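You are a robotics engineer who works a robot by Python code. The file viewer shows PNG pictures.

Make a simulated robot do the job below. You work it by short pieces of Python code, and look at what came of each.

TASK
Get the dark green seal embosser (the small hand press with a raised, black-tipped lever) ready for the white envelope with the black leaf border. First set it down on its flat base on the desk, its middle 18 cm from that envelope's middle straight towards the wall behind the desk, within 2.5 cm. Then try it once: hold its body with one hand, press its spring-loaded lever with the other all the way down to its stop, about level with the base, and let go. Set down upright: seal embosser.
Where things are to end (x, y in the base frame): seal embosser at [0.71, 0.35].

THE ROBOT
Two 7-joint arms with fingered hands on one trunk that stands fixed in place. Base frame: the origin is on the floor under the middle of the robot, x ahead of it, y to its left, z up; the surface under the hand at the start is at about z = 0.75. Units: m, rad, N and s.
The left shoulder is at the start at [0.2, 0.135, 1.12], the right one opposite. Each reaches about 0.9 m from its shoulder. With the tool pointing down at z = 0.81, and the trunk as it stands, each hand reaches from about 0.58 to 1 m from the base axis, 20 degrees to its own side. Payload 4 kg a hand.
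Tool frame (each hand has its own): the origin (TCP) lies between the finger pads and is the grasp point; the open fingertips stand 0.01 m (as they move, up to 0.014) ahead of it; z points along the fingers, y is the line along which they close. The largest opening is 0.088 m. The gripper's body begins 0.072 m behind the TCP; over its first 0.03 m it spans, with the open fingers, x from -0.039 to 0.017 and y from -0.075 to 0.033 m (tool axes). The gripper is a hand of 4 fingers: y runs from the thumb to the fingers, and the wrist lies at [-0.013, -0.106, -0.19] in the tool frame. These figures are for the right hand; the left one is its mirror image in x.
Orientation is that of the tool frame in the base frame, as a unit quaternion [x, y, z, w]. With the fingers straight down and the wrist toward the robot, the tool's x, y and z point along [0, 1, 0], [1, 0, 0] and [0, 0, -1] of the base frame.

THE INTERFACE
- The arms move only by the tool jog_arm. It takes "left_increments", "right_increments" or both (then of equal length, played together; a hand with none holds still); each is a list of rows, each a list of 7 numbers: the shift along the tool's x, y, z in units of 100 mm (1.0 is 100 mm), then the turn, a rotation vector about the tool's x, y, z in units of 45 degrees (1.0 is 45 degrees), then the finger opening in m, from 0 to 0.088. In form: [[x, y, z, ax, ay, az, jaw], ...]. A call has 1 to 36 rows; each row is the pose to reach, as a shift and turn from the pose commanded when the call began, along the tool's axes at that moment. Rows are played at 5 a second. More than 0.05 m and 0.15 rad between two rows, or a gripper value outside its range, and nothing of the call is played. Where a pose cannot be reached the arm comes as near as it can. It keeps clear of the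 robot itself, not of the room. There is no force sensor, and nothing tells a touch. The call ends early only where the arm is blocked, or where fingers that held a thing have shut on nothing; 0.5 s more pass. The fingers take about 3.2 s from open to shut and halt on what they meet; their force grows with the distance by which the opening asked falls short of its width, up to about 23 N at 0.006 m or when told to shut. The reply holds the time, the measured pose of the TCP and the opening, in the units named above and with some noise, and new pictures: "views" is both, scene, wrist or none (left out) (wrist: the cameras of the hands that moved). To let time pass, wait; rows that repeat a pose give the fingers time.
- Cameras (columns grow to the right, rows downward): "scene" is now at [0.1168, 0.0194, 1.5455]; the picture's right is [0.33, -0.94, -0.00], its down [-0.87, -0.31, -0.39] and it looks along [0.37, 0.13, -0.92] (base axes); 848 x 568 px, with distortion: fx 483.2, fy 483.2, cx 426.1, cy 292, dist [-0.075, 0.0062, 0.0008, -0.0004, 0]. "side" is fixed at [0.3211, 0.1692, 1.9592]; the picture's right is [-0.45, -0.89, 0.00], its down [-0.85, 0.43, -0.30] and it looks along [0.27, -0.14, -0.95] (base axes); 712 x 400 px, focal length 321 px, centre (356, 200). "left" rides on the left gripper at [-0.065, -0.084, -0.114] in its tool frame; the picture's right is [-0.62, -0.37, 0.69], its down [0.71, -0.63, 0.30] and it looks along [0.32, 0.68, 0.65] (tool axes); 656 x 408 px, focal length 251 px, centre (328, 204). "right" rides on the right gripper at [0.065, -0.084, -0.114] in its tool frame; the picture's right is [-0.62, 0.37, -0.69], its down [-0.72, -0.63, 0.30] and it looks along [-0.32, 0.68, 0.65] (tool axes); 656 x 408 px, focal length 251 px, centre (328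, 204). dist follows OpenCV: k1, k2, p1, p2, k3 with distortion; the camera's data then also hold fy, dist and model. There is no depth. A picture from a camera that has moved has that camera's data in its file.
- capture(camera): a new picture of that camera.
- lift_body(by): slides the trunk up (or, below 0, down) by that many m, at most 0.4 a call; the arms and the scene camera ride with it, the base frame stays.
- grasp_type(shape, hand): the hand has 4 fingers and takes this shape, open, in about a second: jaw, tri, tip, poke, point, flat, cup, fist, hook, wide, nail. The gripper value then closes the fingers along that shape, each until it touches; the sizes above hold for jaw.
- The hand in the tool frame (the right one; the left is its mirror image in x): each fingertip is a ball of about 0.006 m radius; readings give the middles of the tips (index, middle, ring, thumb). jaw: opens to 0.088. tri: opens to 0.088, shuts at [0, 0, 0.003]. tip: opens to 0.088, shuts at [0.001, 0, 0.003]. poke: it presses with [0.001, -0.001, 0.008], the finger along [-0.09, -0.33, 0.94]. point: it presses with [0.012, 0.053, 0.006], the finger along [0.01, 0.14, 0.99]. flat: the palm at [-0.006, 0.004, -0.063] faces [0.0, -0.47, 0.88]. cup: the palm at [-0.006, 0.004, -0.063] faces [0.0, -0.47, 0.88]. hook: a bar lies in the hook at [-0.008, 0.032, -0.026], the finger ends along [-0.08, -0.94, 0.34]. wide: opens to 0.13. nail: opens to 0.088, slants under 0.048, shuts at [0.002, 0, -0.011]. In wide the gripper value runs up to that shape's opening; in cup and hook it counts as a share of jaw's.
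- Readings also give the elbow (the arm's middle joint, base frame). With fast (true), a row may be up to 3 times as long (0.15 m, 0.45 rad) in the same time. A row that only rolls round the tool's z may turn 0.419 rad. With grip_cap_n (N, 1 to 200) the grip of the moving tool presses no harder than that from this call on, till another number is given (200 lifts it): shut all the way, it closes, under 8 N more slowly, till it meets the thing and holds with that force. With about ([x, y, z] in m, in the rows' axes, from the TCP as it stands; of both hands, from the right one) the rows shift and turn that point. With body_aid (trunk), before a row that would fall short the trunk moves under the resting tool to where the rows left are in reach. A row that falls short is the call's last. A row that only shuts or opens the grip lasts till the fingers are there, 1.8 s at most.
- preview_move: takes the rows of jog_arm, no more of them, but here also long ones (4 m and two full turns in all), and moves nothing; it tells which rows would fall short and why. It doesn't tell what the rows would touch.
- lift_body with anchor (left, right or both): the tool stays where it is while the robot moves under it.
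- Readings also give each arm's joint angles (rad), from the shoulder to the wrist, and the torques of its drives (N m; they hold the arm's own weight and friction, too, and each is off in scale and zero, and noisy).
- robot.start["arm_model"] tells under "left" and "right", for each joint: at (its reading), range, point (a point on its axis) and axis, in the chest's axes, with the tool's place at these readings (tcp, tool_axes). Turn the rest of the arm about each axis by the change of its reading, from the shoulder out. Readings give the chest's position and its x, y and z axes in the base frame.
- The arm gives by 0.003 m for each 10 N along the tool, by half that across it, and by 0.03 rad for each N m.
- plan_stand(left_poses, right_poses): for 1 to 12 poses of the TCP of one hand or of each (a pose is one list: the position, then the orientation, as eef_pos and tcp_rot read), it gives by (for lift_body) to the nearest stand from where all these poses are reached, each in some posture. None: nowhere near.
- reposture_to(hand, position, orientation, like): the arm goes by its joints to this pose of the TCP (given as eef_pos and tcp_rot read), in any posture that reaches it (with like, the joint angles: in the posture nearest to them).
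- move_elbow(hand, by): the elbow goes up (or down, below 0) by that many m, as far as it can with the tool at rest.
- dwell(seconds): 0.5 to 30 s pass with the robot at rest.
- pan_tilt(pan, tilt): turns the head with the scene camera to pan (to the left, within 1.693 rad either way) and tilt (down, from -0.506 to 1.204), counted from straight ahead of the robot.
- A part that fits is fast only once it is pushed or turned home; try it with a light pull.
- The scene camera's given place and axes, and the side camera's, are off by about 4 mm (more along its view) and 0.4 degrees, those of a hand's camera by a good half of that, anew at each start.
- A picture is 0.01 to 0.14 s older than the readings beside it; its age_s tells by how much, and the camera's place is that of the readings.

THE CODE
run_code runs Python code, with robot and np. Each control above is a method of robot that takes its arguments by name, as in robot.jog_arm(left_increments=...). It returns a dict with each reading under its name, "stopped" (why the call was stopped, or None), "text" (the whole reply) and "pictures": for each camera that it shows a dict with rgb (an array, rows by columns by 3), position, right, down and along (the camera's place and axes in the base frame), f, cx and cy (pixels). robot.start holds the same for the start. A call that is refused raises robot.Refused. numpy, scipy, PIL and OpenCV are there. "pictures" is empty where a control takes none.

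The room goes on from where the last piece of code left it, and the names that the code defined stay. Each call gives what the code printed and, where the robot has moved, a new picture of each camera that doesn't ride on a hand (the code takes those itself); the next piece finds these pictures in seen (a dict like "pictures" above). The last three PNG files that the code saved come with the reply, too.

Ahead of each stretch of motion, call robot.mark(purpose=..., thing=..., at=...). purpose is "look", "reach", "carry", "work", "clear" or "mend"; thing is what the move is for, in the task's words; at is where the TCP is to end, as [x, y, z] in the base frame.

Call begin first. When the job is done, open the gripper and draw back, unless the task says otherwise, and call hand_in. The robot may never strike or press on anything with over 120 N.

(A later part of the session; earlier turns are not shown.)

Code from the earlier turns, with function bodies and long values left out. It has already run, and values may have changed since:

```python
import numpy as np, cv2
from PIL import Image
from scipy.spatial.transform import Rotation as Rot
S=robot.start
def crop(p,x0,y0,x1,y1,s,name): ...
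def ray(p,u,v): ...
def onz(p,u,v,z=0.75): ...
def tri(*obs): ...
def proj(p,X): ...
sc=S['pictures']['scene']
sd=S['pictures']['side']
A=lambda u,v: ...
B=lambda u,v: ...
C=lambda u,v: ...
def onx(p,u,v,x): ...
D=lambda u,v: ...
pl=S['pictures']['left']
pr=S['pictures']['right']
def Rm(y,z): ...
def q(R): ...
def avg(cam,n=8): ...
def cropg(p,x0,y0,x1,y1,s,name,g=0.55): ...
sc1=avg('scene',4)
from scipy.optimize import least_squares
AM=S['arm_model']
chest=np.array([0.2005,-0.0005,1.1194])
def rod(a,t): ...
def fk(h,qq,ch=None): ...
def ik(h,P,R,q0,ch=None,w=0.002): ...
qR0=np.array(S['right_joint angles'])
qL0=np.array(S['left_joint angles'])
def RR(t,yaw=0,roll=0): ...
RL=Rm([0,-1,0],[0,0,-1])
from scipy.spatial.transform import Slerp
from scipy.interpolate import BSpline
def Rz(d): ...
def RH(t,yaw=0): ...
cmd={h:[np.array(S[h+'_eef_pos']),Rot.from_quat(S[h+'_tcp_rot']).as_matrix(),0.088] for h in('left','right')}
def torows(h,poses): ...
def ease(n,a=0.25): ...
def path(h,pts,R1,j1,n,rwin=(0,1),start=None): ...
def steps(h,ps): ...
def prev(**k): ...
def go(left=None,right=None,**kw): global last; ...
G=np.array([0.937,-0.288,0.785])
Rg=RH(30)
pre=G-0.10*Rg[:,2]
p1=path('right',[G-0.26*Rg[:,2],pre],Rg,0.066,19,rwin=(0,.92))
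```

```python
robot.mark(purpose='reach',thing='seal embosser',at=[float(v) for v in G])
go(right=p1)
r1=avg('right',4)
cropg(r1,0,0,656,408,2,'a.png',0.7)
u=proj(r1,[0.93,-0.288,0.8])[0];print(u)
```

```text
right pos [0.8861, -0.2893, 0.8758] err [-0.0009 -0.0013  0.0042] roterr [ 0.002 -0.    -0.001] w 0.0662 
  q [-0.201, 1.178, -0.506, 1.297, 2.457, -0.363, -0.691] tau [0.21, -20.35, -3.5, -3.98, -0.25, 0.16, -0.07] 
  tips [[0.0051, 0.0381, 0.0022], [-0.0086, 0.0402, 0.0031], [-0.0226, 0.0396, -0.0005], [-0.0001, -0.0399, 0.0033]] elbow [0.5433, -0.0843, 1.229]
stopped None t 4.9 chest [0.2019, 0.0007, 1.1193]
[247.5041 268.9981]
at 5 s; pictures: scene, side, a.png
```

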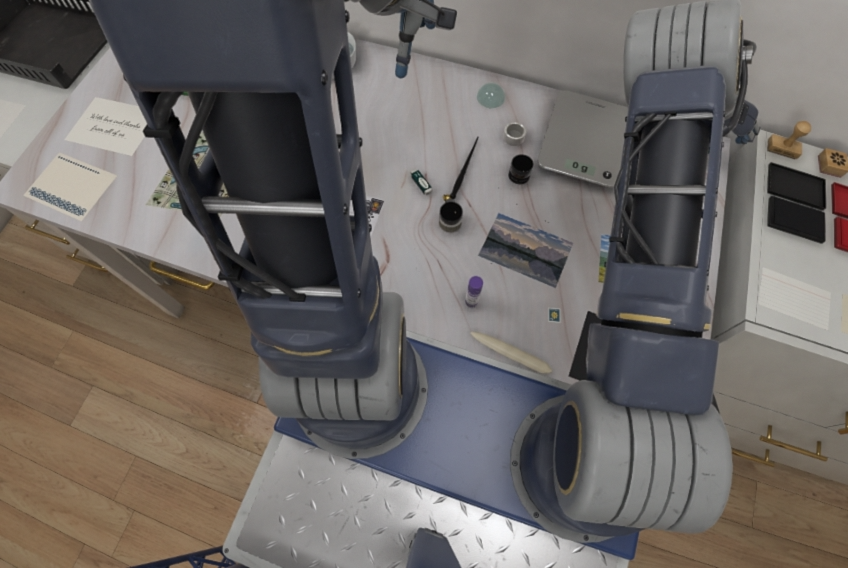

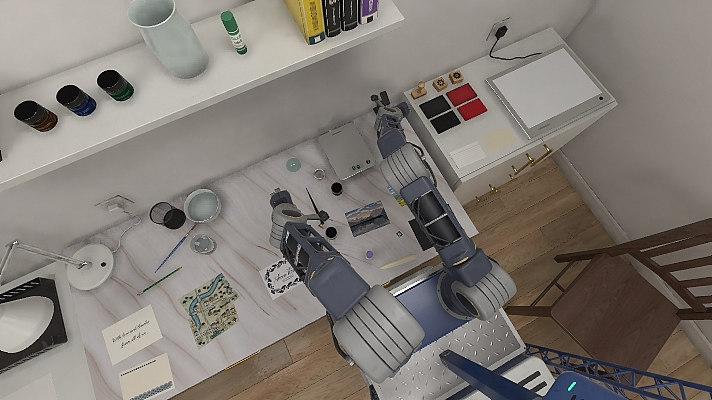

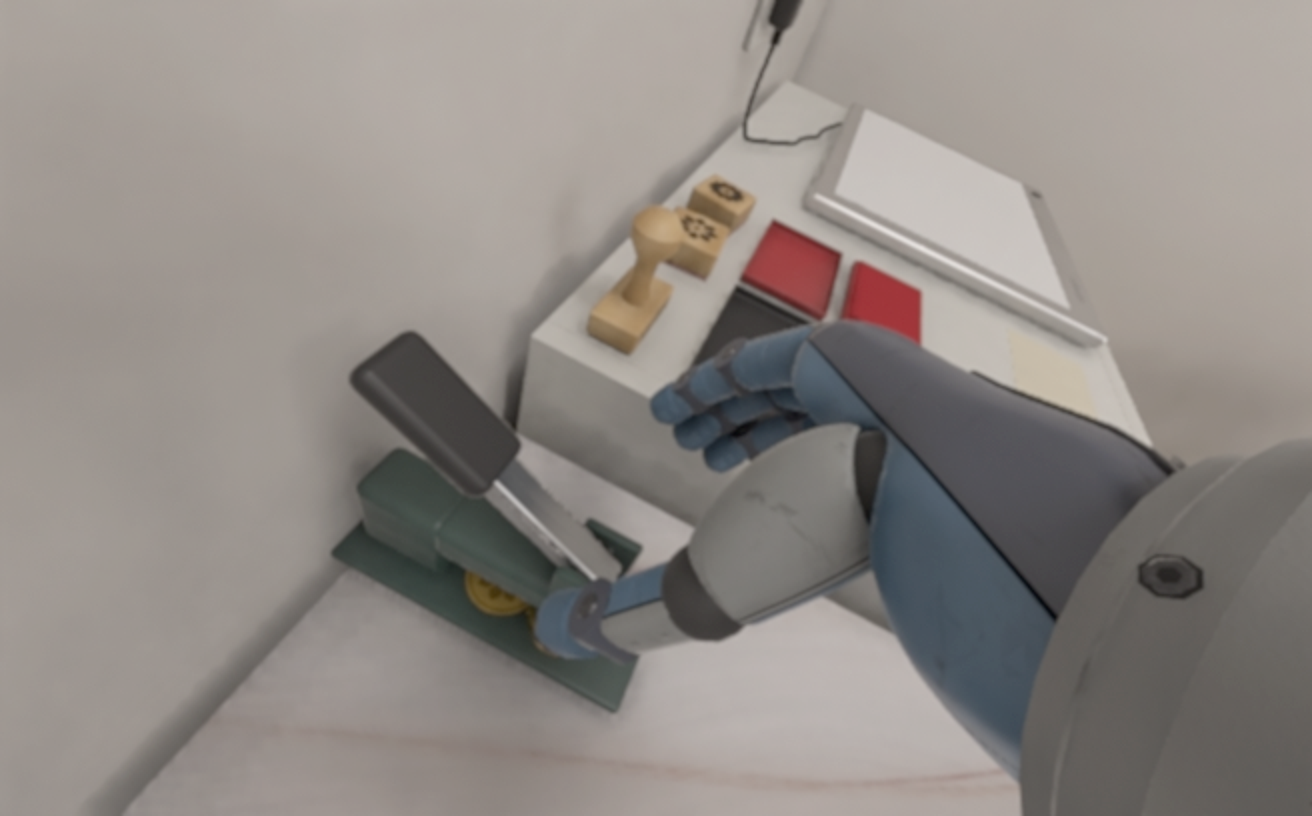

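```python
r1=avg('right',8)
cropg(r1,155,155,335,365,6,'a.png',0.5)
print({k:v for k,v in r1.items() if k!='rgb'})
x=robot.capture(camera='right');print(x['text'])
```

```text
{'position': array([ 0.886 , -0.2046,  1.0046]), 'right': array([-0.8848, -0.3678,  0.286 ]), 'down': array([-0.4635,  0.6322, -0.6209]), 'along': array([ 0.0476, -0.682 , -0.7298]), 'f': 251.1, 'cx': 328.0, 'cy': 204.0, 'age_s': 0.046}
taken
at 5 s; pictures: a.png
```

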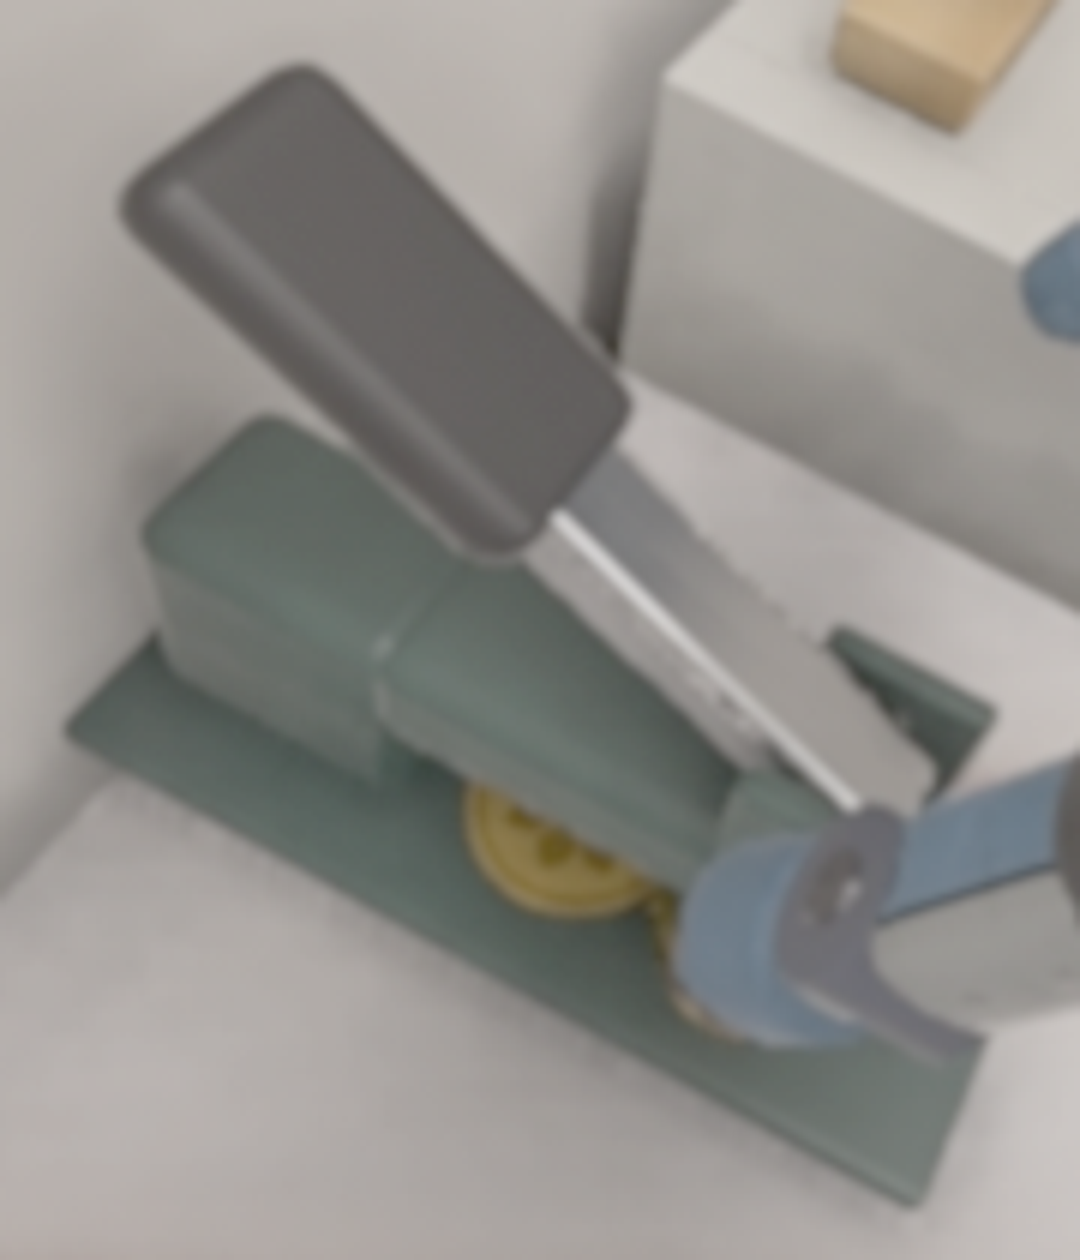

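```python
E=lambda u,v:(r1,155+u/6-.5,155+v/6-.5)
F=lambda u,v:(sc1,660+u/9-.5,75+v/9-.5)
def ony(p,u,v,y):
    o,d=ray(p,u,v); return o+d*(y-o[1])/d[1]
for n,e,f in [('base FL',(918,1200),(143,873)),('base BL',(64,728),(210,405)),('col top BL',(140,535),(360,312)),('col top FL',(378,660),(330,425)),('col bot FL',(378,785),(262,520)),('cheek R back',(842,622),(494,562)),('cheek R front',(998,710),(490,630)),('tip L',(135,185),(532,88)),('tip R',(305,58),(650,122)),('grip R',(635,402),(568,368)),('grip L',(520,535),(448,335)),('shank L',(555,512),(465,345)),('shank R',(612,448),(530,362)),('desk corner',(625,370),(630,568))]:
    print(n,tri(E(*e),F(*f)))
print('z plane',[onz(*E(*e),0.753) for e in [(918,1200),(64,728),(378,785),(170,672),(985,1040)]])
for n,e in [('arm top',(385,675)),('arm bot',(385,725)),('arm top',(700,850)),('arm bot',(680,890)),('col top',(145,545)),('cheek',(740,785))]:
    print(n,ony(*E(*e),-0.273),ony(*E(*e),-0.276))
print('emblem',onz(*E(565,825),0.754))
```

```text
base FL (array([ 0.8512, -0.2636,  0.7552]), [0.0015, 0.0015])
base BL (array([ 0.997 , -0.2626,  0.7568]), [0.0016, 0.0016])
col top BL (array([ 0.9871, -0.2763,  0.8038]), [0.001, 0.001])
col top FL (array([ 0.951 , -0.2752,  0.8029]), [0.003, 0.003])
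col bot FL (array([ 0.9492, -0.2727,  0.7718]), [0.0013, 0.0013])
cheek R back (array([ 0.8987, -0.3025,  0.8259]), [0.0006, 0.0006])
cheek R front (array([ 0.8755, -0.3011,  0.8289]), [0.0001, 0.0001])
tip L (array([ 0.9701, -0.2737,  0.8867]), [0.0008, 0.0008])
tip R (array([ 0.9733, -0.2997,  0.8834]), [0.0004, 0.0004])
grip R (array([ 0.9317, -0.3017,  0.8518]), [0.0002, 0.0002])
grip L (array([ 0.9317, -0.2773,  0.8524]), [0.0019, 0.0019])
shank L (array([ 0.93  , -0.2812,  0.8527]), [0.0021, 0.0021])
shank R (array([ 0.93  , -0.2938,  0.8523]), [0.0004, 0.0004])
desk corner (array([ 0.9586, -0.3531,  0.7796]), [0.0009, 0.0009])
z plane [array([ 0.8507, -0.2657,  0.753 ]), array([ 0.9985, -0.2651,  0.753 ]), array([ 0.9543, -0.2797,  0.753 ]), array([ 0.9924, -0.2794,  0.753 ]), array([ 0.8504, -0.2903,  0.753 ])]
arm top [ 0.9456 -0.273   0.8144] [ 0.9482 -0.276   0.806 ]
arm bot [ 0.9462 -0.273   0.7986] [ 0.9488 -0.276   0.7896]
arm top [ 0.9005 -0.273   0.8139] [ 0.9011 -0.276   0.8055]
arm bot [ 0.9013 -0.273   0.7979] [ 0.902  -0.276   0.7888]
col top [ 0.9807 -0.273   0.8138] [ 0.9849 -0.276   0.8054]
cheek [ 0.8986 -0.273   0.8372] [ 0.8991 -0.276   0.8299]
emblem [ 0.9258 -0.2877  0.754 ]
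at 5 s; pictures: none, as the robot has not moved
```

```python
obs=[('bF',1,E(918,1197)),('bF',1,F(143,873)),('bF',1,B(393,608)),('bF',-1,F(377,945)),('bF',-1,B(503,553)),
('bB',1,E(64,728)),('bB',1,F(210,405)),('bB',1,B(227,335)),
('colB',1,E(135,535)),('colB',-1,E(268,408)),('colB',1,F(360,310)),('colB',1,B(272,272)),
('colb',1,E(378,785)),('colbb',1,E(170,672)),('armT',1,E(378,672)),('armB',1,E(388,728)),('armB2',1,E(680,890)),
('chB',-1,E(842,622)),('chB',-1,F(494,562)),('chB',1,E(735,785)),('chB',-1,B(445,392)),('chF',-1,E(998,710)),('chF',-1,F(490,630)),
('tip',1,E(130,185)),('tip',-1,E(305,55)),('tip',1,F(532,88)),('tip',-1,F(650,122)),('tip',1,B(298,175)),('tip',-1,B(357,153)),
('gr',-1,E(637,402)),('gr',-1,F(568,368)),('gr',1,E(520,540)),('gr',1,F(450,335)),('gr',-1,B(403,285)),
('armF',1,F(275,728)),('armF',-1,F(392,755))]
names=sorted({o[0] for o in obs});cams=[r1,sc1,sd]
init=dict(bF=(-.074,.027,.753),bB=(.074,.027,.753),colB=(.068,.013,.798),colb=(.03,.013,.753),colbb=(.068,.013,.753),armT=(.03,.013,.798),armB=(.03,.013,.78),armB2=(-.02,.013,.78),chB=(-.025,.013,.82),chF=(-.048,.013,.82),tip=(.05,.012,.88),gr=(.01,.012,.85),armF=(-.05,.013,.78))
def res(x):
    c=np.array([x[0],x[1],0]);R=Rz(x[2]);M=dict(zip(names,x[21:].reshape(-1,3)));r=[]
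    for n,s,(p,u,v) in obs:
        i=[j for j in range(3) if cams[j] is p][0];d=x[3+6*i:9+6*i]
        X=c+R@(M[n]*[1,s,1]);X=p['position']+Rot.from_rotvec(d[3:]).apply(X-p['position']-d[:3])
        r+=list((proj(p,X)[0]-[u,v])/(1.0 if i==0 else .6))
    for i,k in enumerate((.55,1,1)):
        d=x[3+6*i:9+6*i];r+=list(d[:3]/(.003*k))+list(d[3:]/(.005*k))
    eq=[M['bF'][0]+M['bB'][0],M['bF'][1]-M['bB'][1],M['bF'][2]-M['bB'][2],(M['bF'][2]-.753)/5,M['colb'][2]-M['bF'][2],M['colbb'][2]-M['bF'][2],M['colbb'][0]-M['colB'][0],M['armT'][2]-M['colB'][2],M['armB'][2]-M['armB2'][2],M['armB'][2]-M['armF'][2]]+[(M[k][1]-M['colB'][1])/2 for k in('colb','colbb','armT','armB','armB2','armF')]
    return np.r_[r,np.array(eq)/.0002]
s=least_squares(res,np.r_[.925,-.29,0,np.zeros(18),np.array([init[n] for n in names]).ravel()],x_scale='jac')
print(s.cost,s.x[:3],s.x[3:21].reshape(3,6));M=dict(zip(names,s.x[21:].reshape(-1,3)))
for n in names:print(n,M[n])
```

```text
7.71903788230467 [ 0.9249 -0.2923  0.0475] [[ 0.0001  0.0006  0.001   0.0003 -0.0004 -0.0004]
 [-0.0001 -0.0005 -0.0007  0.     -0.0009  0.0022]
 [-0.0004 -0.0016  0.0001  0.0052 -0.0009  0.003 ]]
armB [0.0267 0.0131 0.7793]
armB2 [-0.0221  0.0131  0.7793]
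armF [-0.0462  0.0131  0.7793]
armT [0.0277 0.0131 0.7966]
bB [0.0742 0.0272 0.7527]
bF [-0.0742  0.0272  0.7527]
chB [-0.0251  0.0133  0.8214]
chF [-0.0495  0.0108  0.826 ]
colB [0.0673 0.0131 0.7966]
colb [0.0297 0.013  0.7527]
colbb [0.0674 0.0131 0.7527]
gr [0.0082 0.012  0.8482]
tip [0.0538 0.0126 0.8771]
at 5 s; pictures: none, as the robot has not moved
```

```python
G=np.array([0.937,-0.2915,0.7915])
robot.mark(purpose='reach',thing='seal embosser',at=[float(v) for v in G])
go(right=path('right',[G],Rg,0.052,8))
r2=avg('right',4);print(r2['position'])
def tcp_from_cam(p,h):
    R=cmd[h][1];return p['position']-R@np.array([0.065 if h=='right' else -0.065,-0.084,-0.114])
print(tcp_from_cam(r2,'right'))
cropg(r2,0,0,656,408,2,'a.png',0.6)
```

```text
right pos [0.9377, -0.2911, 0.7934] err [0.0007 0.0004 0.0019] roterr [ 0.002 -0.002 -0.001] w 0.0529 
  q [-0.058, 1.47, -0.365, 0.815, 2.464, -0.543, -0.759] tau [0.03, -22.66, -2.61, -4.69, -0.4, 0.21, -0.02] 
  tips [[0.0049, 0.0317, 0.0038], [-0.0086, 0.0318, 0.0036], [-0.0228, 0.0326, 0.0002], [0.0, -0.0319, 0.0034]] elbow [0.5634, -0.1272, 1.1215]
stopped None t 7.0 chest [0.202, 0.0006, 1.1192]
[ 0.9375 -0.2085  0.9233]
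[ 0.9382 -0.2925  0.7921]
at 7 s; pictures: scene, side, a.png
```

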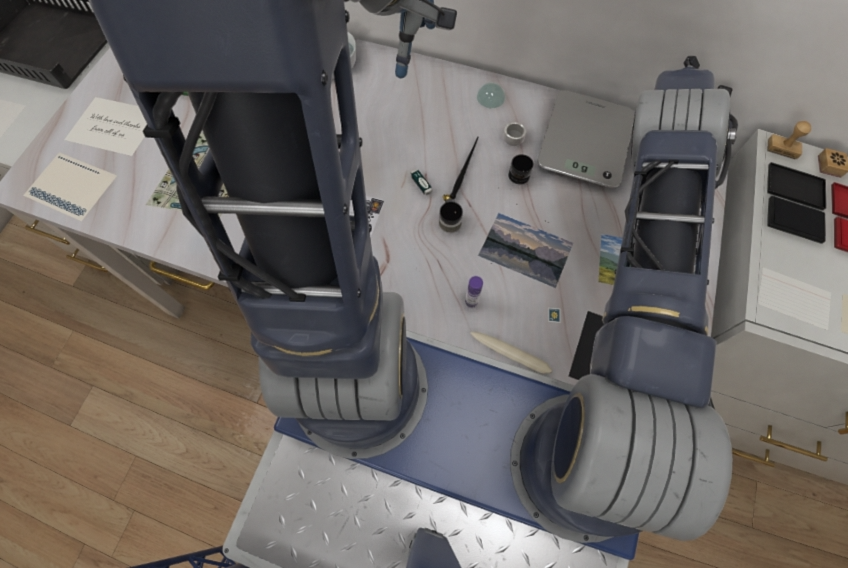

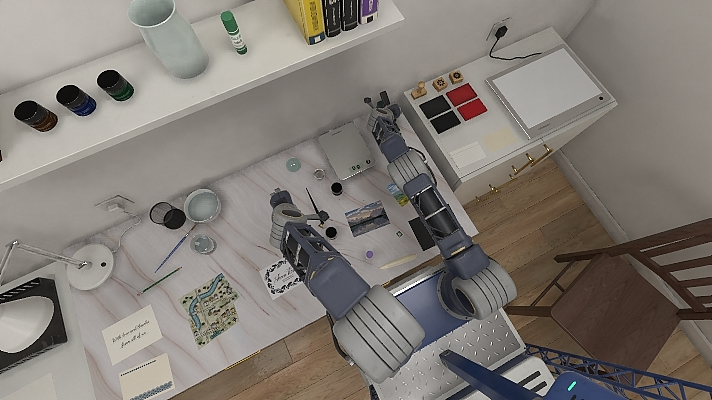

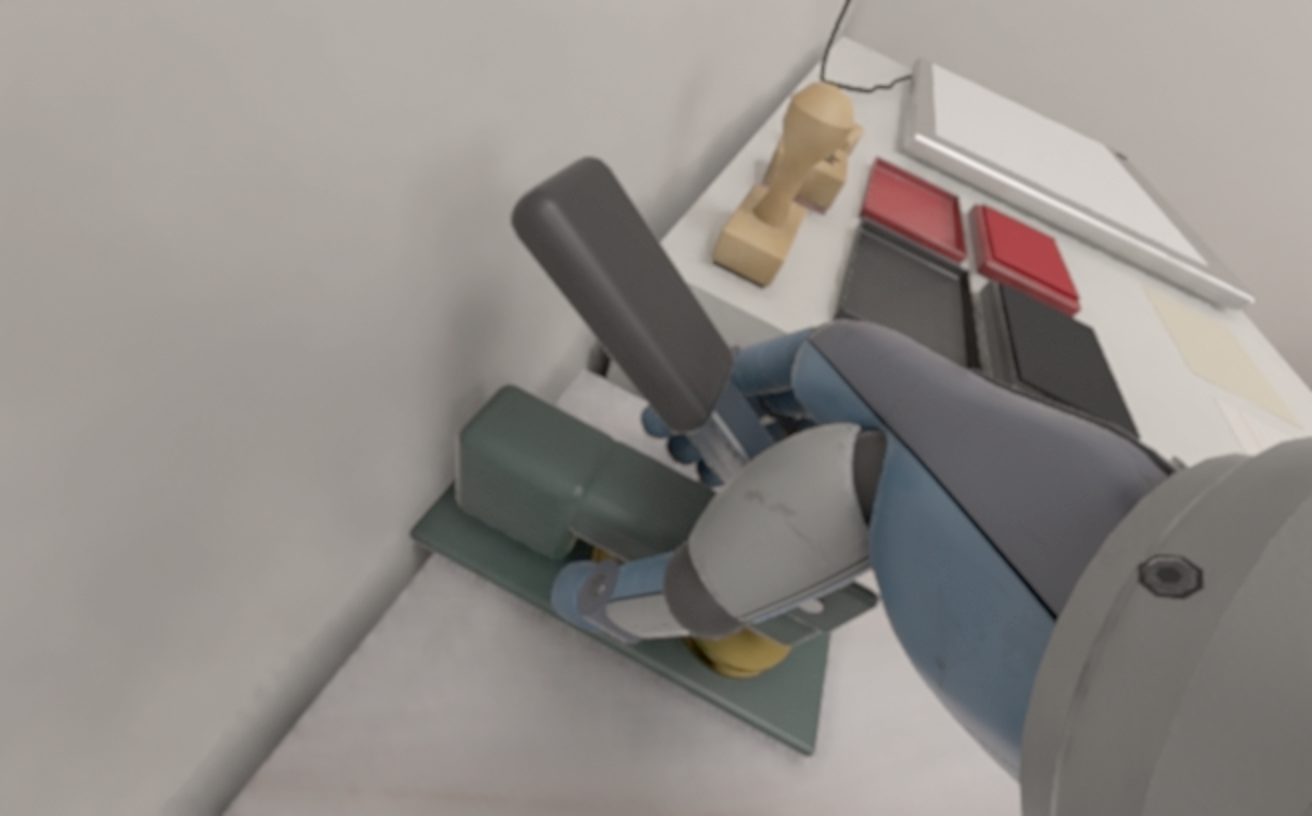

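```python
PIV=np.array([-0.037,0,0.061])
def boxes(ang=32.4):
    def bx(a,b,w,c,d): return np.array([[x,y,z] for x in(a,b) for y in(-w,w) for z in(c,d)])
    Rl=Rot.from_euler('y',-ang,degrees=True).as_matrix()
    return [bx(-.074,.074,.027,0,.003),bx(.029,.067,.013,.003,.047),bx(-.046,.029,.013,.029,.047),bx(.057,.112,.012,-.005,.0065)@Rl.T+PIV]
def overlay(p,c,R,name,ang=32.4,box=None,s=2,g=.6):
    box=box or (0,0,p['rgb'].shape[1],p['rgb'].shape[0]);cropg(p,*box,s,name,g);im=np.array(Image.open(name))
    f=lambda X:((proj(p,np.atleast_2d(X)@R.T+c)+.5-box[:2])*s).round().astype(int)
    for b in boxes(ang):
        u=f(b)
        for i in range(8):
            for k in(1,2,4):
                if not i&k: cv2.line(im,tuple(map(int,u[i])),tuple(map(int,u[i|k])),(255,60,60),1)
    for y in(-.014,.014): cv2.circle(im,tuple(map(int,f(PIV+[0,y,0])[0])),3,(255,255,0),1)
    Image.fromarray(im).save(name)
c0=np.array([0.925,-0.292,0.75])
overlay(r2,c0,np.eye(3),'a.png',box=(190,60,460,390),s=4)
print(ony(r2,813/2-.5,606/2-.5,-0.278))
```

```text
[ 0.8854 -0.278   0.8118]
at 7 s; pictures: a.png
```

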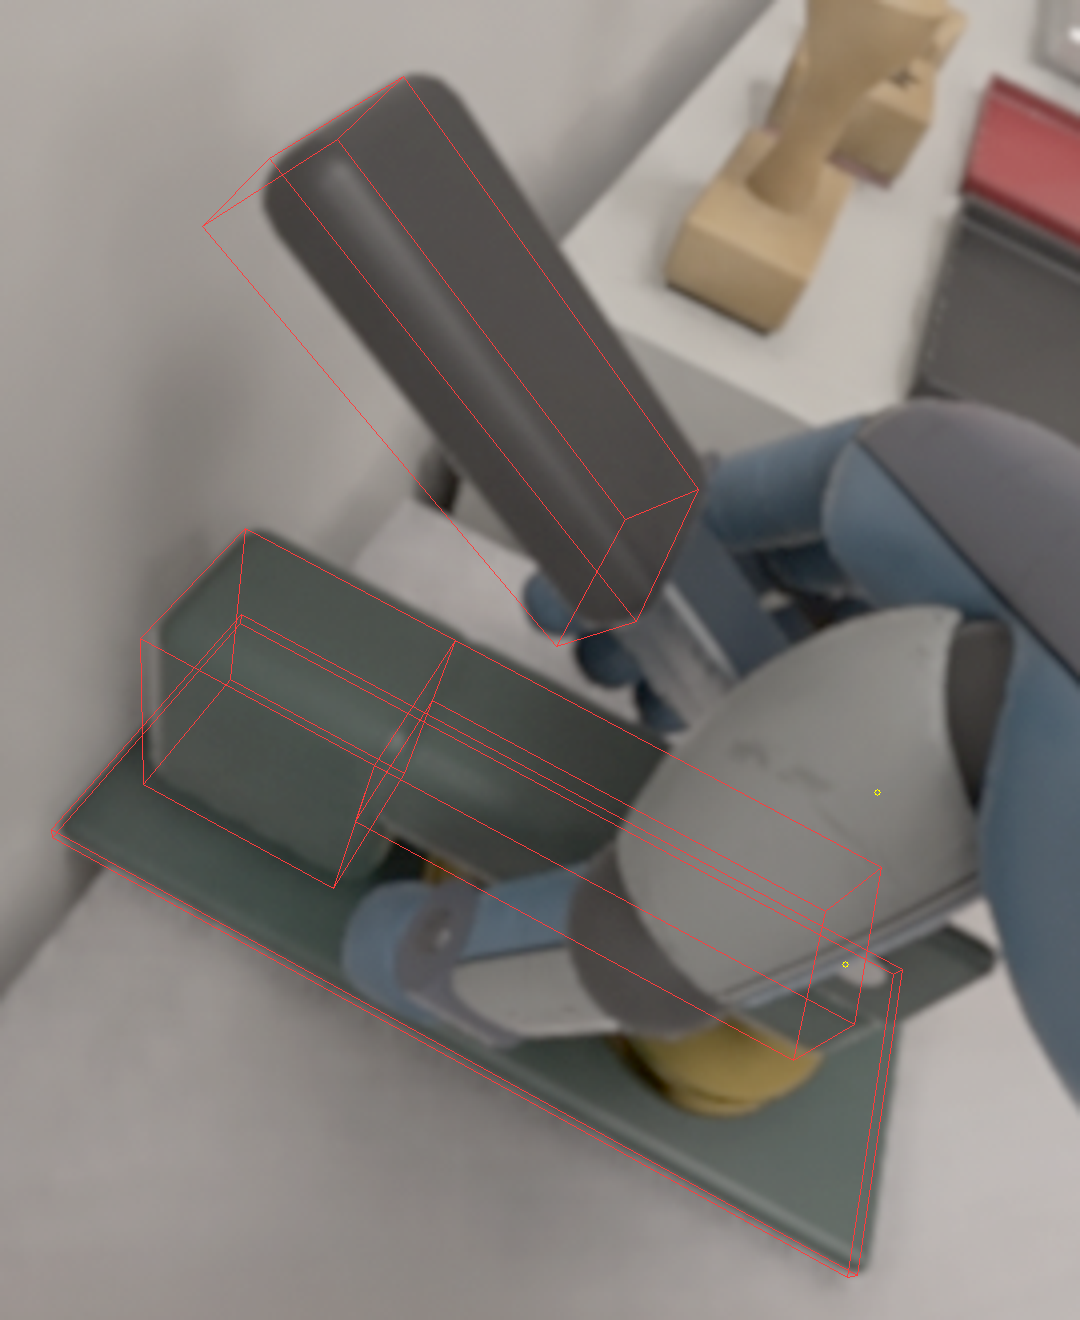

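```python
robot.mark(purpose='reach',thing='seal embosser',at=[float(v) for v in G])
go(right=[(G,Rg,0.0)])
r3=avg('right',4)
overlay(r3,c0,np.eye(3),'a.png',box=(190,60,460,390),s=3)
```

```text
right pos [0.9379, -0.291, 0.7935] err [0.0009 0.0005 0.002 ] roterr [ 0.    -0.002  0.   ] w 0.02 
  q [-0.059, 1.47, -0.367, 0.817, 2.463, -0.541, -0.757] tau [-0.52, -22.73, -2.19, -4.74, -0.23, 0.26, 0.02] 
  tips [[0.0034, 0.016, 0.0032], [-0.0085, 0.0155, 0.0031], [-0.0232, 0.0166, -0.0004], [0.0003, -0.0193, 0.0017]] elbow [0.5634, -0.1272, 1.1215]
stopped None t 8.8 chest [0.202, 0.0006, 1.1192]
at 9 s; pictures: scene, side, a.png
```

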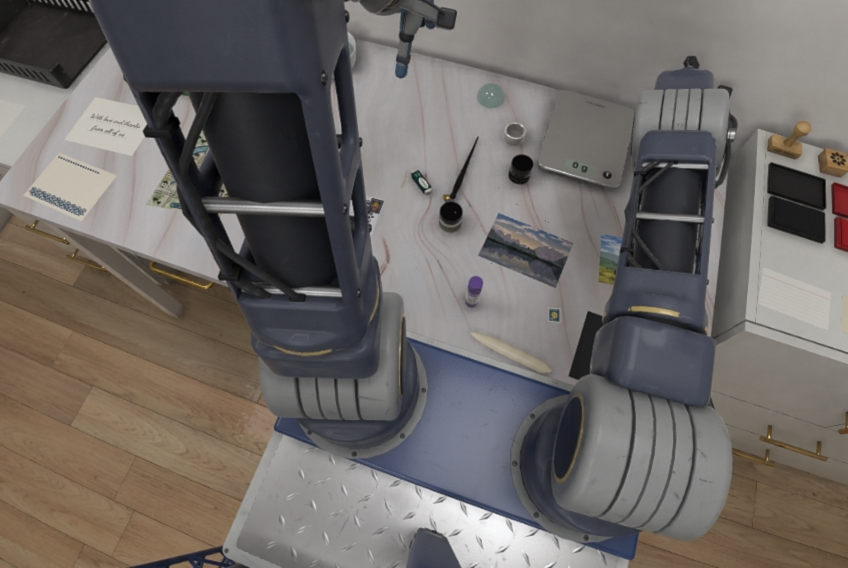

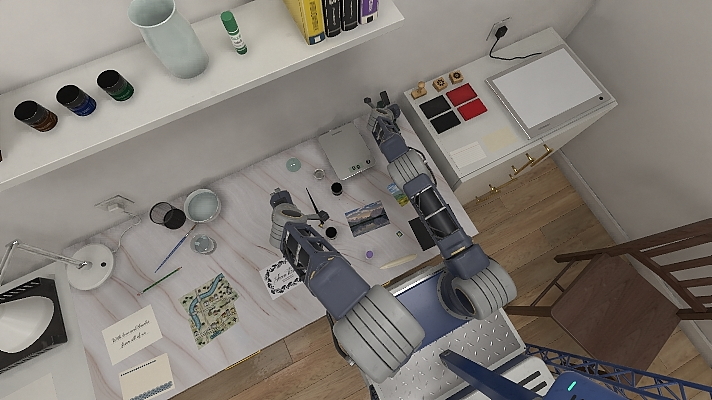

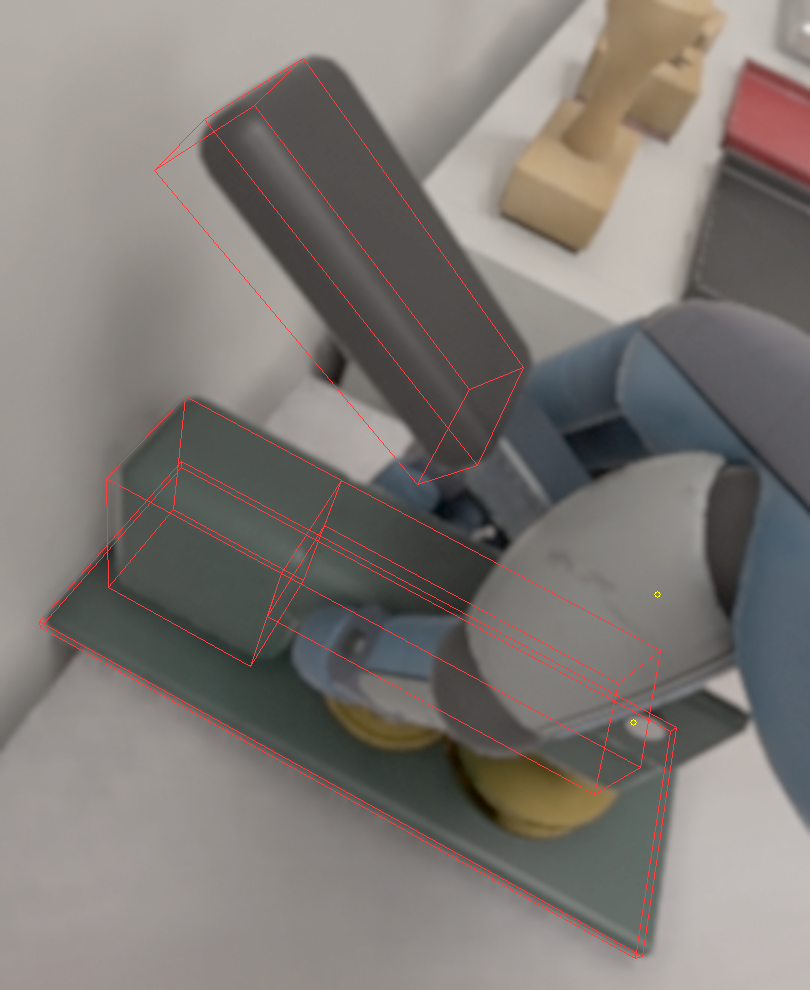

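```python
robot.mark(purpose='carry',thing='seal embosser',at=[0.71,0.365,0.792])
go(right=path('right',[G+[-0.001,0,0.02],G+[-0.012,0,0.035]],Rg,0.0,6))
r4=avg('right',4)
d=r4['position']-r3['position'];print(d)
overlay(r4,c0+d,np.eye(3),'a.png',box=(190,60,460,390),s=3)
```

```text
right pos [0.9261, -0.2917, 0.8284] err [ 0.0011 -0.0002  0.0019] roterr [ 0.001 -0.005 -0.002] w 0.0193 
  q [-0.093, 1.344, -0.386, 0.997, 2.429, -0.489, -0.723] tau [0.56, -26.55, -4.16, -7.67, -0.68, 0.06, 0.04] 
  tips [[0.0043, 0.0161, 0.0036], [-0.0085, 0.0155, 0.0031], [-0.0232, 0.0166, -0.0004], [0.0003, -0.0193, 0.0017]] elbow [0.5584, -0.1169, 1.1678]
stopped None t 10.3 chest [0.2022, 0.0006, 1.1192]
[-0.0129  0.0009  0.0369]
at 10 s; pictures: scene, side, a.png
```

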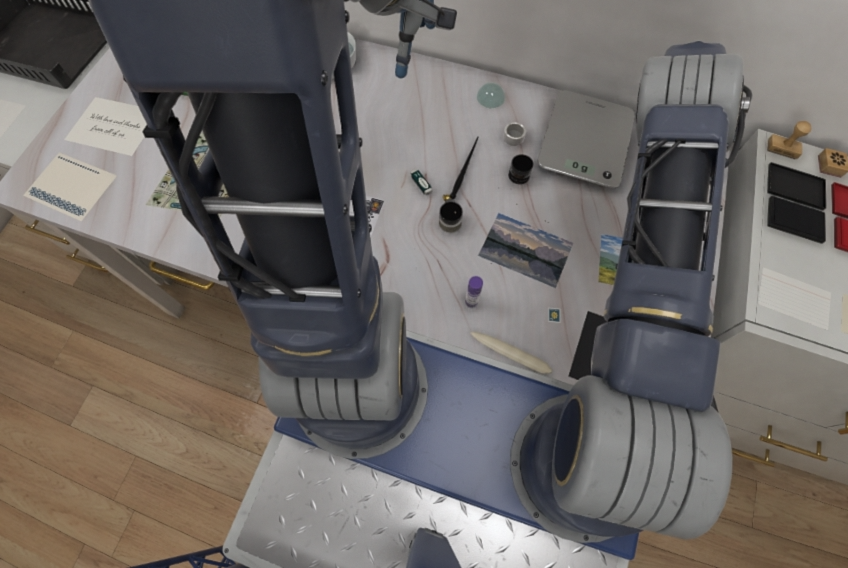

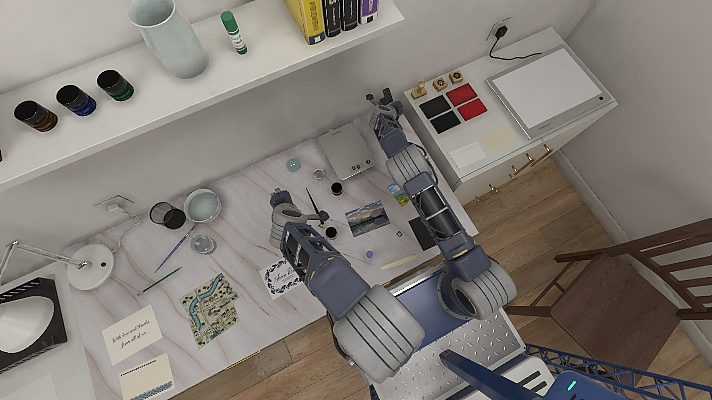

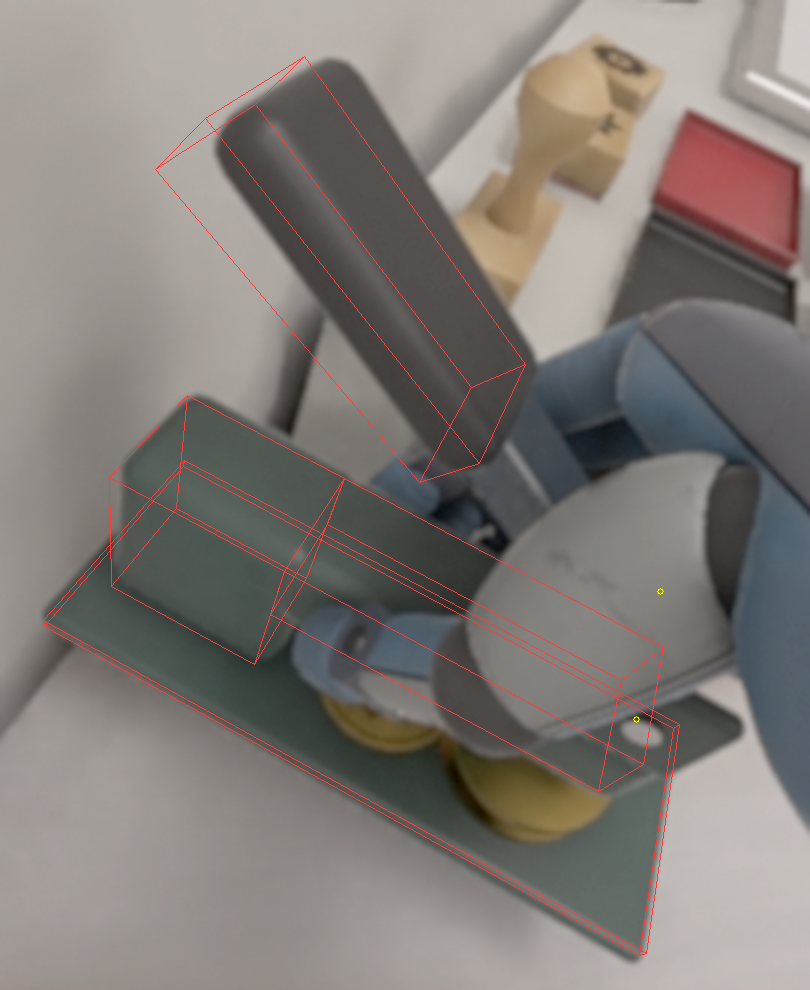

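```python
print('pen end',tri((sc,477,137),C(667,192),(pl,447,188)))
def RLp(yaw,pitch): return Rz(yaw)@Rot.from_euler('y',-pitch,degrees=True).as_matrix()@Rm([1,0,0],[0,0,-1])
RL=RLp(-45,17);print('finger dir',RL@[0.09,-0.33,0.94])
YAW=90
T=np.array([0.708,0.351,0.75]);Rd=RH(30,YAW);Gd=T+Rz(YAW)@(G-c0);print(Gd)
n=28
pR=path('right',[[0.89,-0.28,0.895],[0.76,0.0,0.90],[0.708,0.35,0.90],Gd+[0,0,0.025]],Rd,0.0,n,rwin=(0.06,0.92))
LW=np.array([0.70,0.48,0.985])
pL=path('left',[[0.66,0.42,1.08],LW],RL,0.088,18);pL=pL+[pL[-1]]*(n-len(pL))
prev(left=pL,right=pR)
qr=np.array(last['right_joint angles']);ql=np.array(last['left_joint angles'])
for i,(a,b) in enumerate(zip(pR,pL)):
    qr,e=ik('right',a[0],a[1],qr);ql,e2=ik('left',b[0],b[1],ql)
    if i%3==0:
        Pr=np.r_[fk('right',qr)[2][3:],[a[0]]];Pl=np.r_[fk('left',ql)[2][3:],[b[0]]]
        print(i,a[0].round(3),qr.round(2),ql.round(2),np.linalg.norm(Pr[:,None]-Pl[None],axis=2).min().round(3))
prev(left=pL+path('left',[[0.708,0.385,0.9],[0.708,0.405,0.81]],RL,0.088,7,start=pL[-1]),right=pR+[(Gd,Rd,0.0)]*7)
```

```text
pen end (array([0.7982, 0.1473, 0.7511]), [0.0008, 0.0034, 0.0028])
finger dir [ 0.0348  0.0925 -0.9954]
[0.7075 0.363  0.7915]
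{'left': (np.float64(0.0225), 0.062), 'right': (np.float64(0.0362), 0.087)} every row is in reach
left fingertips at the last pose, as now bent (base frame): [[0.73, 0.442, 0.998], [0.741, 0.451, 0.997], [0.75, 0.462, 1.0], [0.666, 0.513, 0.97]]
right fingertips at the last pose, as now bent (base frame): [[0.723, 0.368, 0.816], [0.723, 0.356, 0.81], [0.723, 0.342, 0.806], [0.688, 0.363, 0.815]]
0 [ 0.924 -0.291  0.829] [-0.09  1.35 -0.38  0.98  2.43 -0.5  -0.73] [ 0.33  0.11  0.04  2.22  0.75  0.26 -0.98] 0.349
3 [ 0.904 -0.276  0.858] [-0.16  1.24 -0.43  1.17  2.41 -0.45 -0.68] [ 0.51  0.17  0.09  2.17  1.02  0.38 -1.42] 0.371
6 [ 0.861 -0.211  0.89 ] [-0.41  1.1  -0.61  1.53  2.33 -0.17 -0.58] [ 0.69  0.32  0.09  2.01  1.11  0.62 -1.77] 0.361
9 [ 0.813 -0.114  0.898] [-0.76  1.12 -0.88  1.8   2.38  0.15 -0.58] [ 0.81  0.52  0.08  1.78  1.06  0.85 -1.93] 0.289
12 [ 0.776 -0.012  0.899] [-1.01  1.15 -0.97  1.92  2.45  0.33 -0.66] [ 0.89  0.76  0.09  1.48  0.98  1.06 -2.02] 0.24
15 [0.749 0.093 0.9  ] [-1.17  1.16 -0.98  1.91  2.45  0.4  -0.73] [ 0.91  0.97  0.1   1.2   0.92  1.23 -2.06] 0.228
18 [0.73 0.2  0.9 ] [-1.24  1.15 -0.93  1.79  2.38  0.42 -0.76] [ 0.91  1.01  0.1   1.14  0.91  1.26 -2.06] 0.226
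21 [0.715 0.303 0.882] [-1.23  1.21 -0.84  1.57  2.27  0.42 -0.77] [ 0.91  1.01  0.1   1.14  0.91  1.26 -2.06] 0.205
24 [0.708 0.356 0.839] [-1.21  1.32 -0.78  1.38  2.26  0.36 -0.73] [ 0.91  1.01  0.1   1.14  0.91  1.26 -2.06] 0.192
27 [0.708 0.363 0.817] [-1.21  1.38 -0.78  1.33  2.29  0.35 -0.73] [ 0.91  1.01  0.1   1.14  0.91  1.26 -2.06] 0.205
{'left': (np.float64(0.0379), 0.062), 'right': (np.float64(0.0362), 0.087)} every row is in reach
left fingertips at the last pose, as now bent (base frame): [[0.738, 0.367, 0.823], [0.748, 0.376, 0.822], [0.758, 0.387, 0.825], [0.674, 0.438, 0.795]]
right fingertips at the last pose, as now bent (base frame): [[0.723, 0.368, 0.791], [0.723, 0.356, 0.785], [0.723, 0.342, 0.781], [0.688, 0.363, 0.79]]
at 10 s; pictures: scene, side
```

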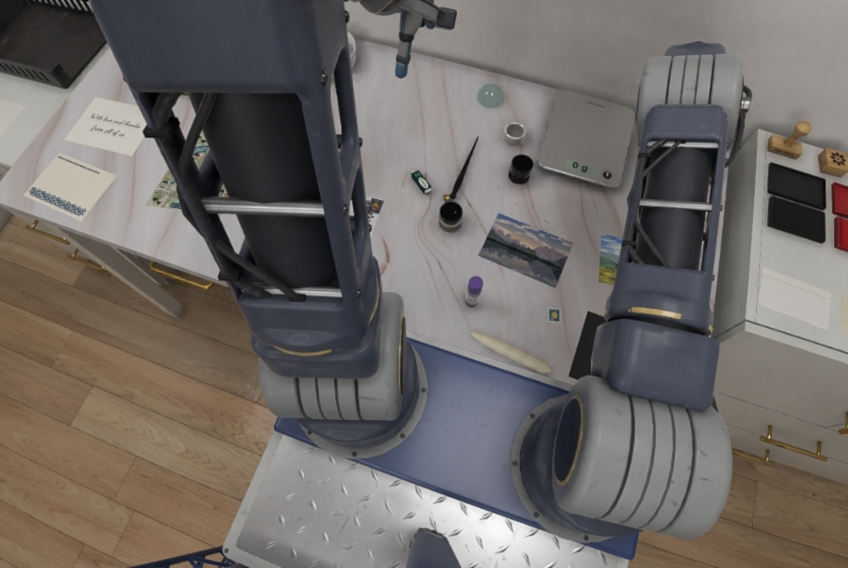

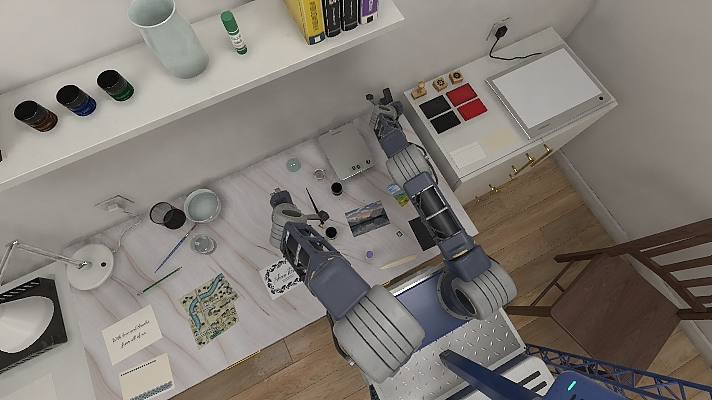

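```python
pL=path('left',[[0.66,0.42,1.08],LW],RL,0.088,15);pL=pL+[pL[-1]]*(n-len(pL))
robot.mark(purpose='carry',thing='seal embosser',at=[float(v) for v in Gd])
go(left=pL,right=pR)
r5=avg('right',4);l5=avg('left',4)
t5=tcp_from_cam(r5,'right');print(t5)
c5=t5-Rz(YAW)@(tcp_from_cam(r3,'right')*0+np.array([0.9382,-0.2925,0.7921])-c0);print(c5)
overlay(r5,c5,Rz(YAW),'a.png');overlay(l5,c5,Rz(YAW),'b.png')
```

```text
left pos [0.6999, 0.479, 0.9853] err [-0.0001 -0.001   0.0003] roterr [-0.003  0.     0.003] w 0.0875 
  q [0.915, 1.0, 0.099, 1.164, 0.922, 1.251, -2.073] tau [0.42, -19.97, 1.35, -5.18, 0.69, 0.37, -0.05] 
  tips [[-0.0051, 0.0494, 0.0029], [0.0086, 0.0497, 0.0025], [0.0229, 0.05, -0.0001], [0.0003, -0.0503, 0.0017]] elbow [0.3991, 0.3904, 1.2825]
right pos [0.7085, 0.3619, 0.8176] err [ 0.001  -0.0011  0.0011] roterr [ 0.003 -0.004  0.003] w 0.0183 
  q [-1.107, 1.279, -0.565, 1.358, 2.529, 0.255, -1.168] tau [0.5, -25.35, -5.2, -5.89, 0.49, 0.85, 0.08] 
  tips [[0.0043, 0.0161, 0.0036], [-0.0085, 0.0155, 0.0031], [-0.0242, 0.0154, -0.0008], [0.0003, -0.0193, 0.0017]] elbow [0.3799, 0.1766, 1.195]
stopped None t 17.1 chest [0.2021, 0.0008, 1.1192]
[0.7075 0.3625 0.8163]
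[0.707  0.3493 0.7742]
at 17 s; pictures: scene, side, a.png, b.png
```

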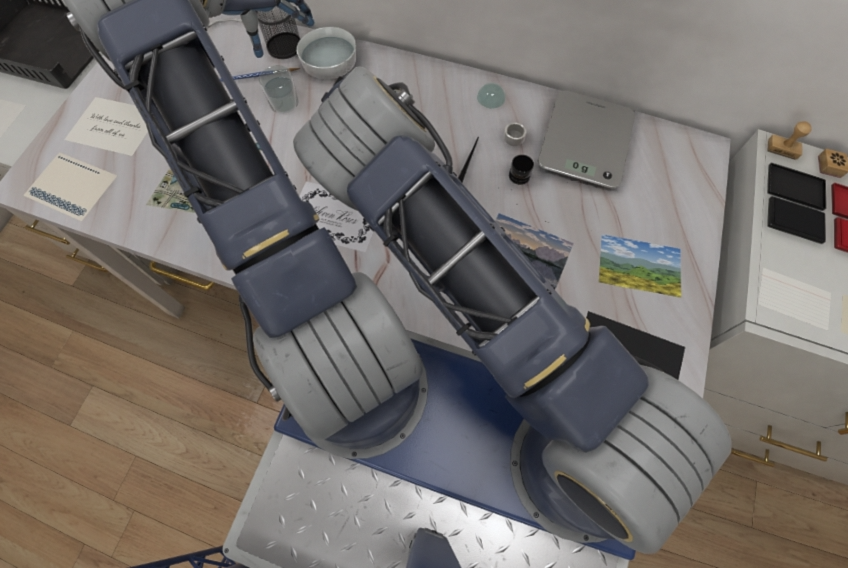

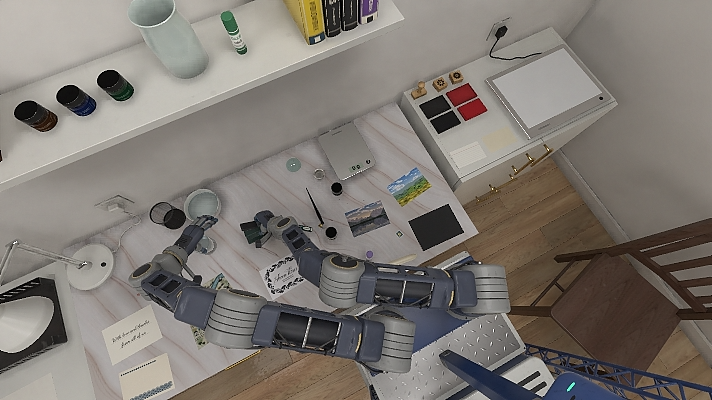

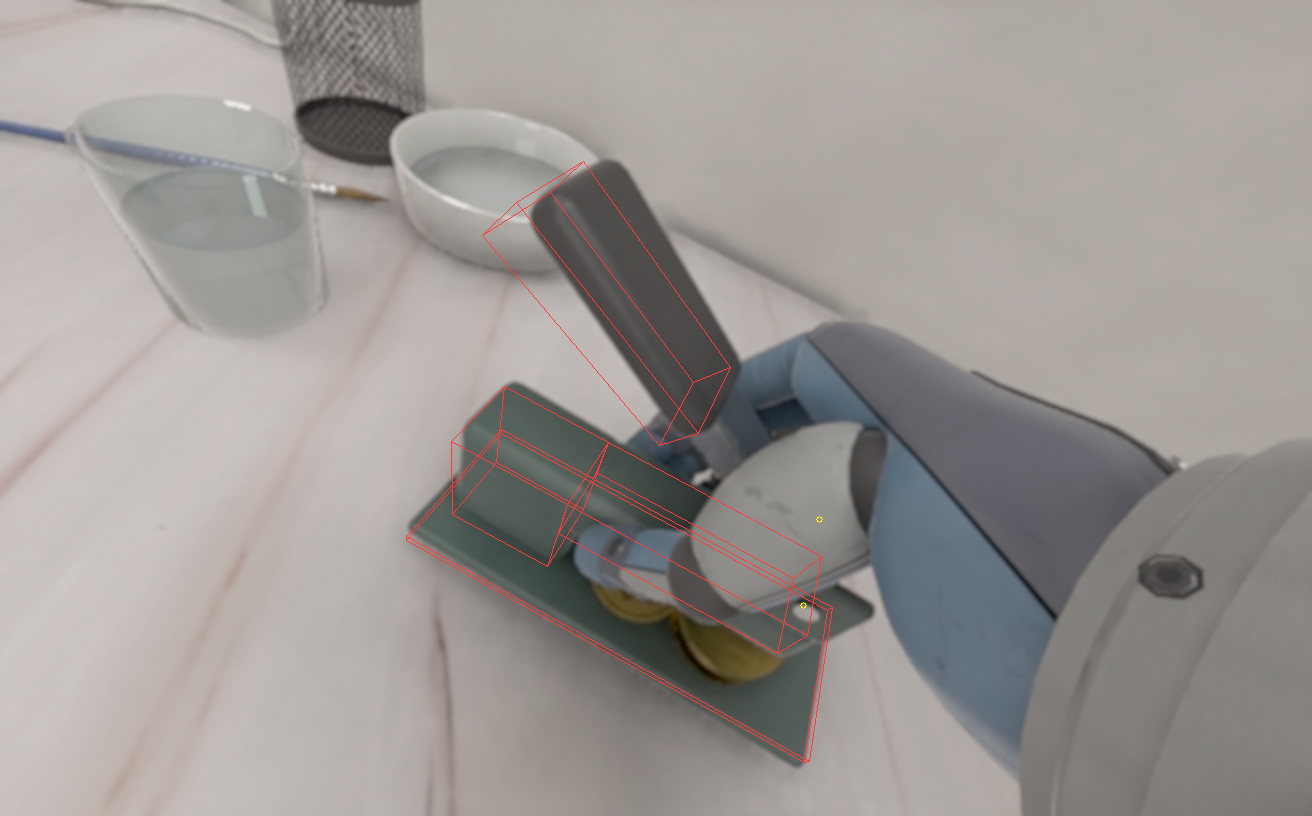

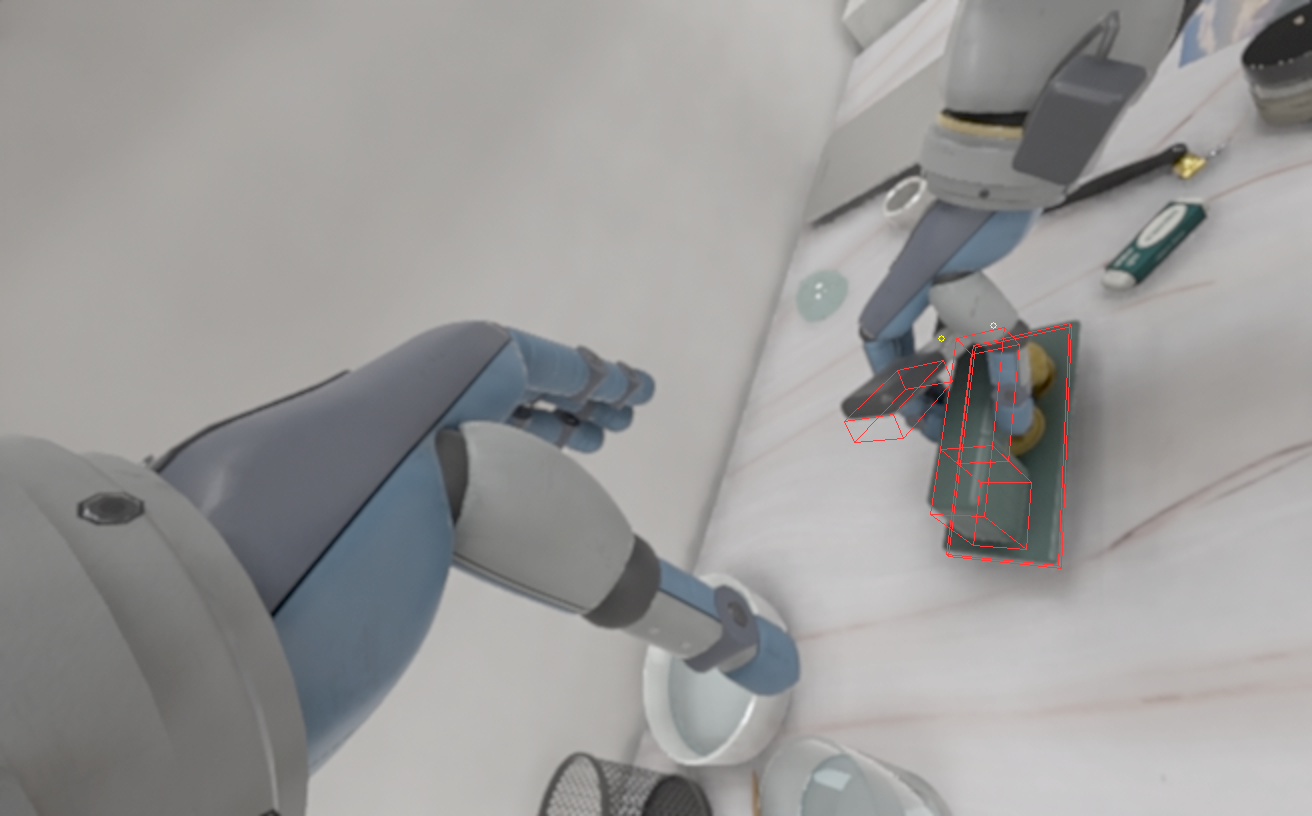

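```python
Rd2=RH(28,YAW);Gd2=np.array([0.7085,0.364,0.7912])
robot.mark(purpose='carry',thing='seal embosser',at=[float(v) for v in Gd2])
go(right=path('right',[Gd2],Rd2,0.0,7,rwin=(0,.7)))
r6=avg('right',4);l6=avg('left',4)
c6=np.array([0.708,0.351,0.75])
overlay(r6,c6,Rz(YAW),'a.png',box=(190,60,460,390),s=3);overlay(l6,c6,Rz(YAW),'b.png',box=(400,130,580,310),s=5)
```

```text
right pos [0.7076, 0.3644, 0.7944] err [-0.0009  0.0004  0.0032] roterr [-0.002 -0.007 -0.   ] w 0.0183 
  q [-1.105, 1.335, -0.562, 1.299, 2.519, 0.213, -1.154] tau [0.71, -22.36, -5.04, -5.02, 0.41, 0.57, 0.05] 
  tips [[0.0043, 0.0161, 0.0036], [-0.0085, 0.0155, 0.0031], [-0.0242, 0.0154, -0.0008], [0.0003, -0.0193, 0.0017]] elbow [0.3779, 0.1772, 1.1717]
stopped None t 18.7 chest [0.2019, 0.0007, 1.1193]
at 19 s; pictures: scene, side, a.png, b.png
```

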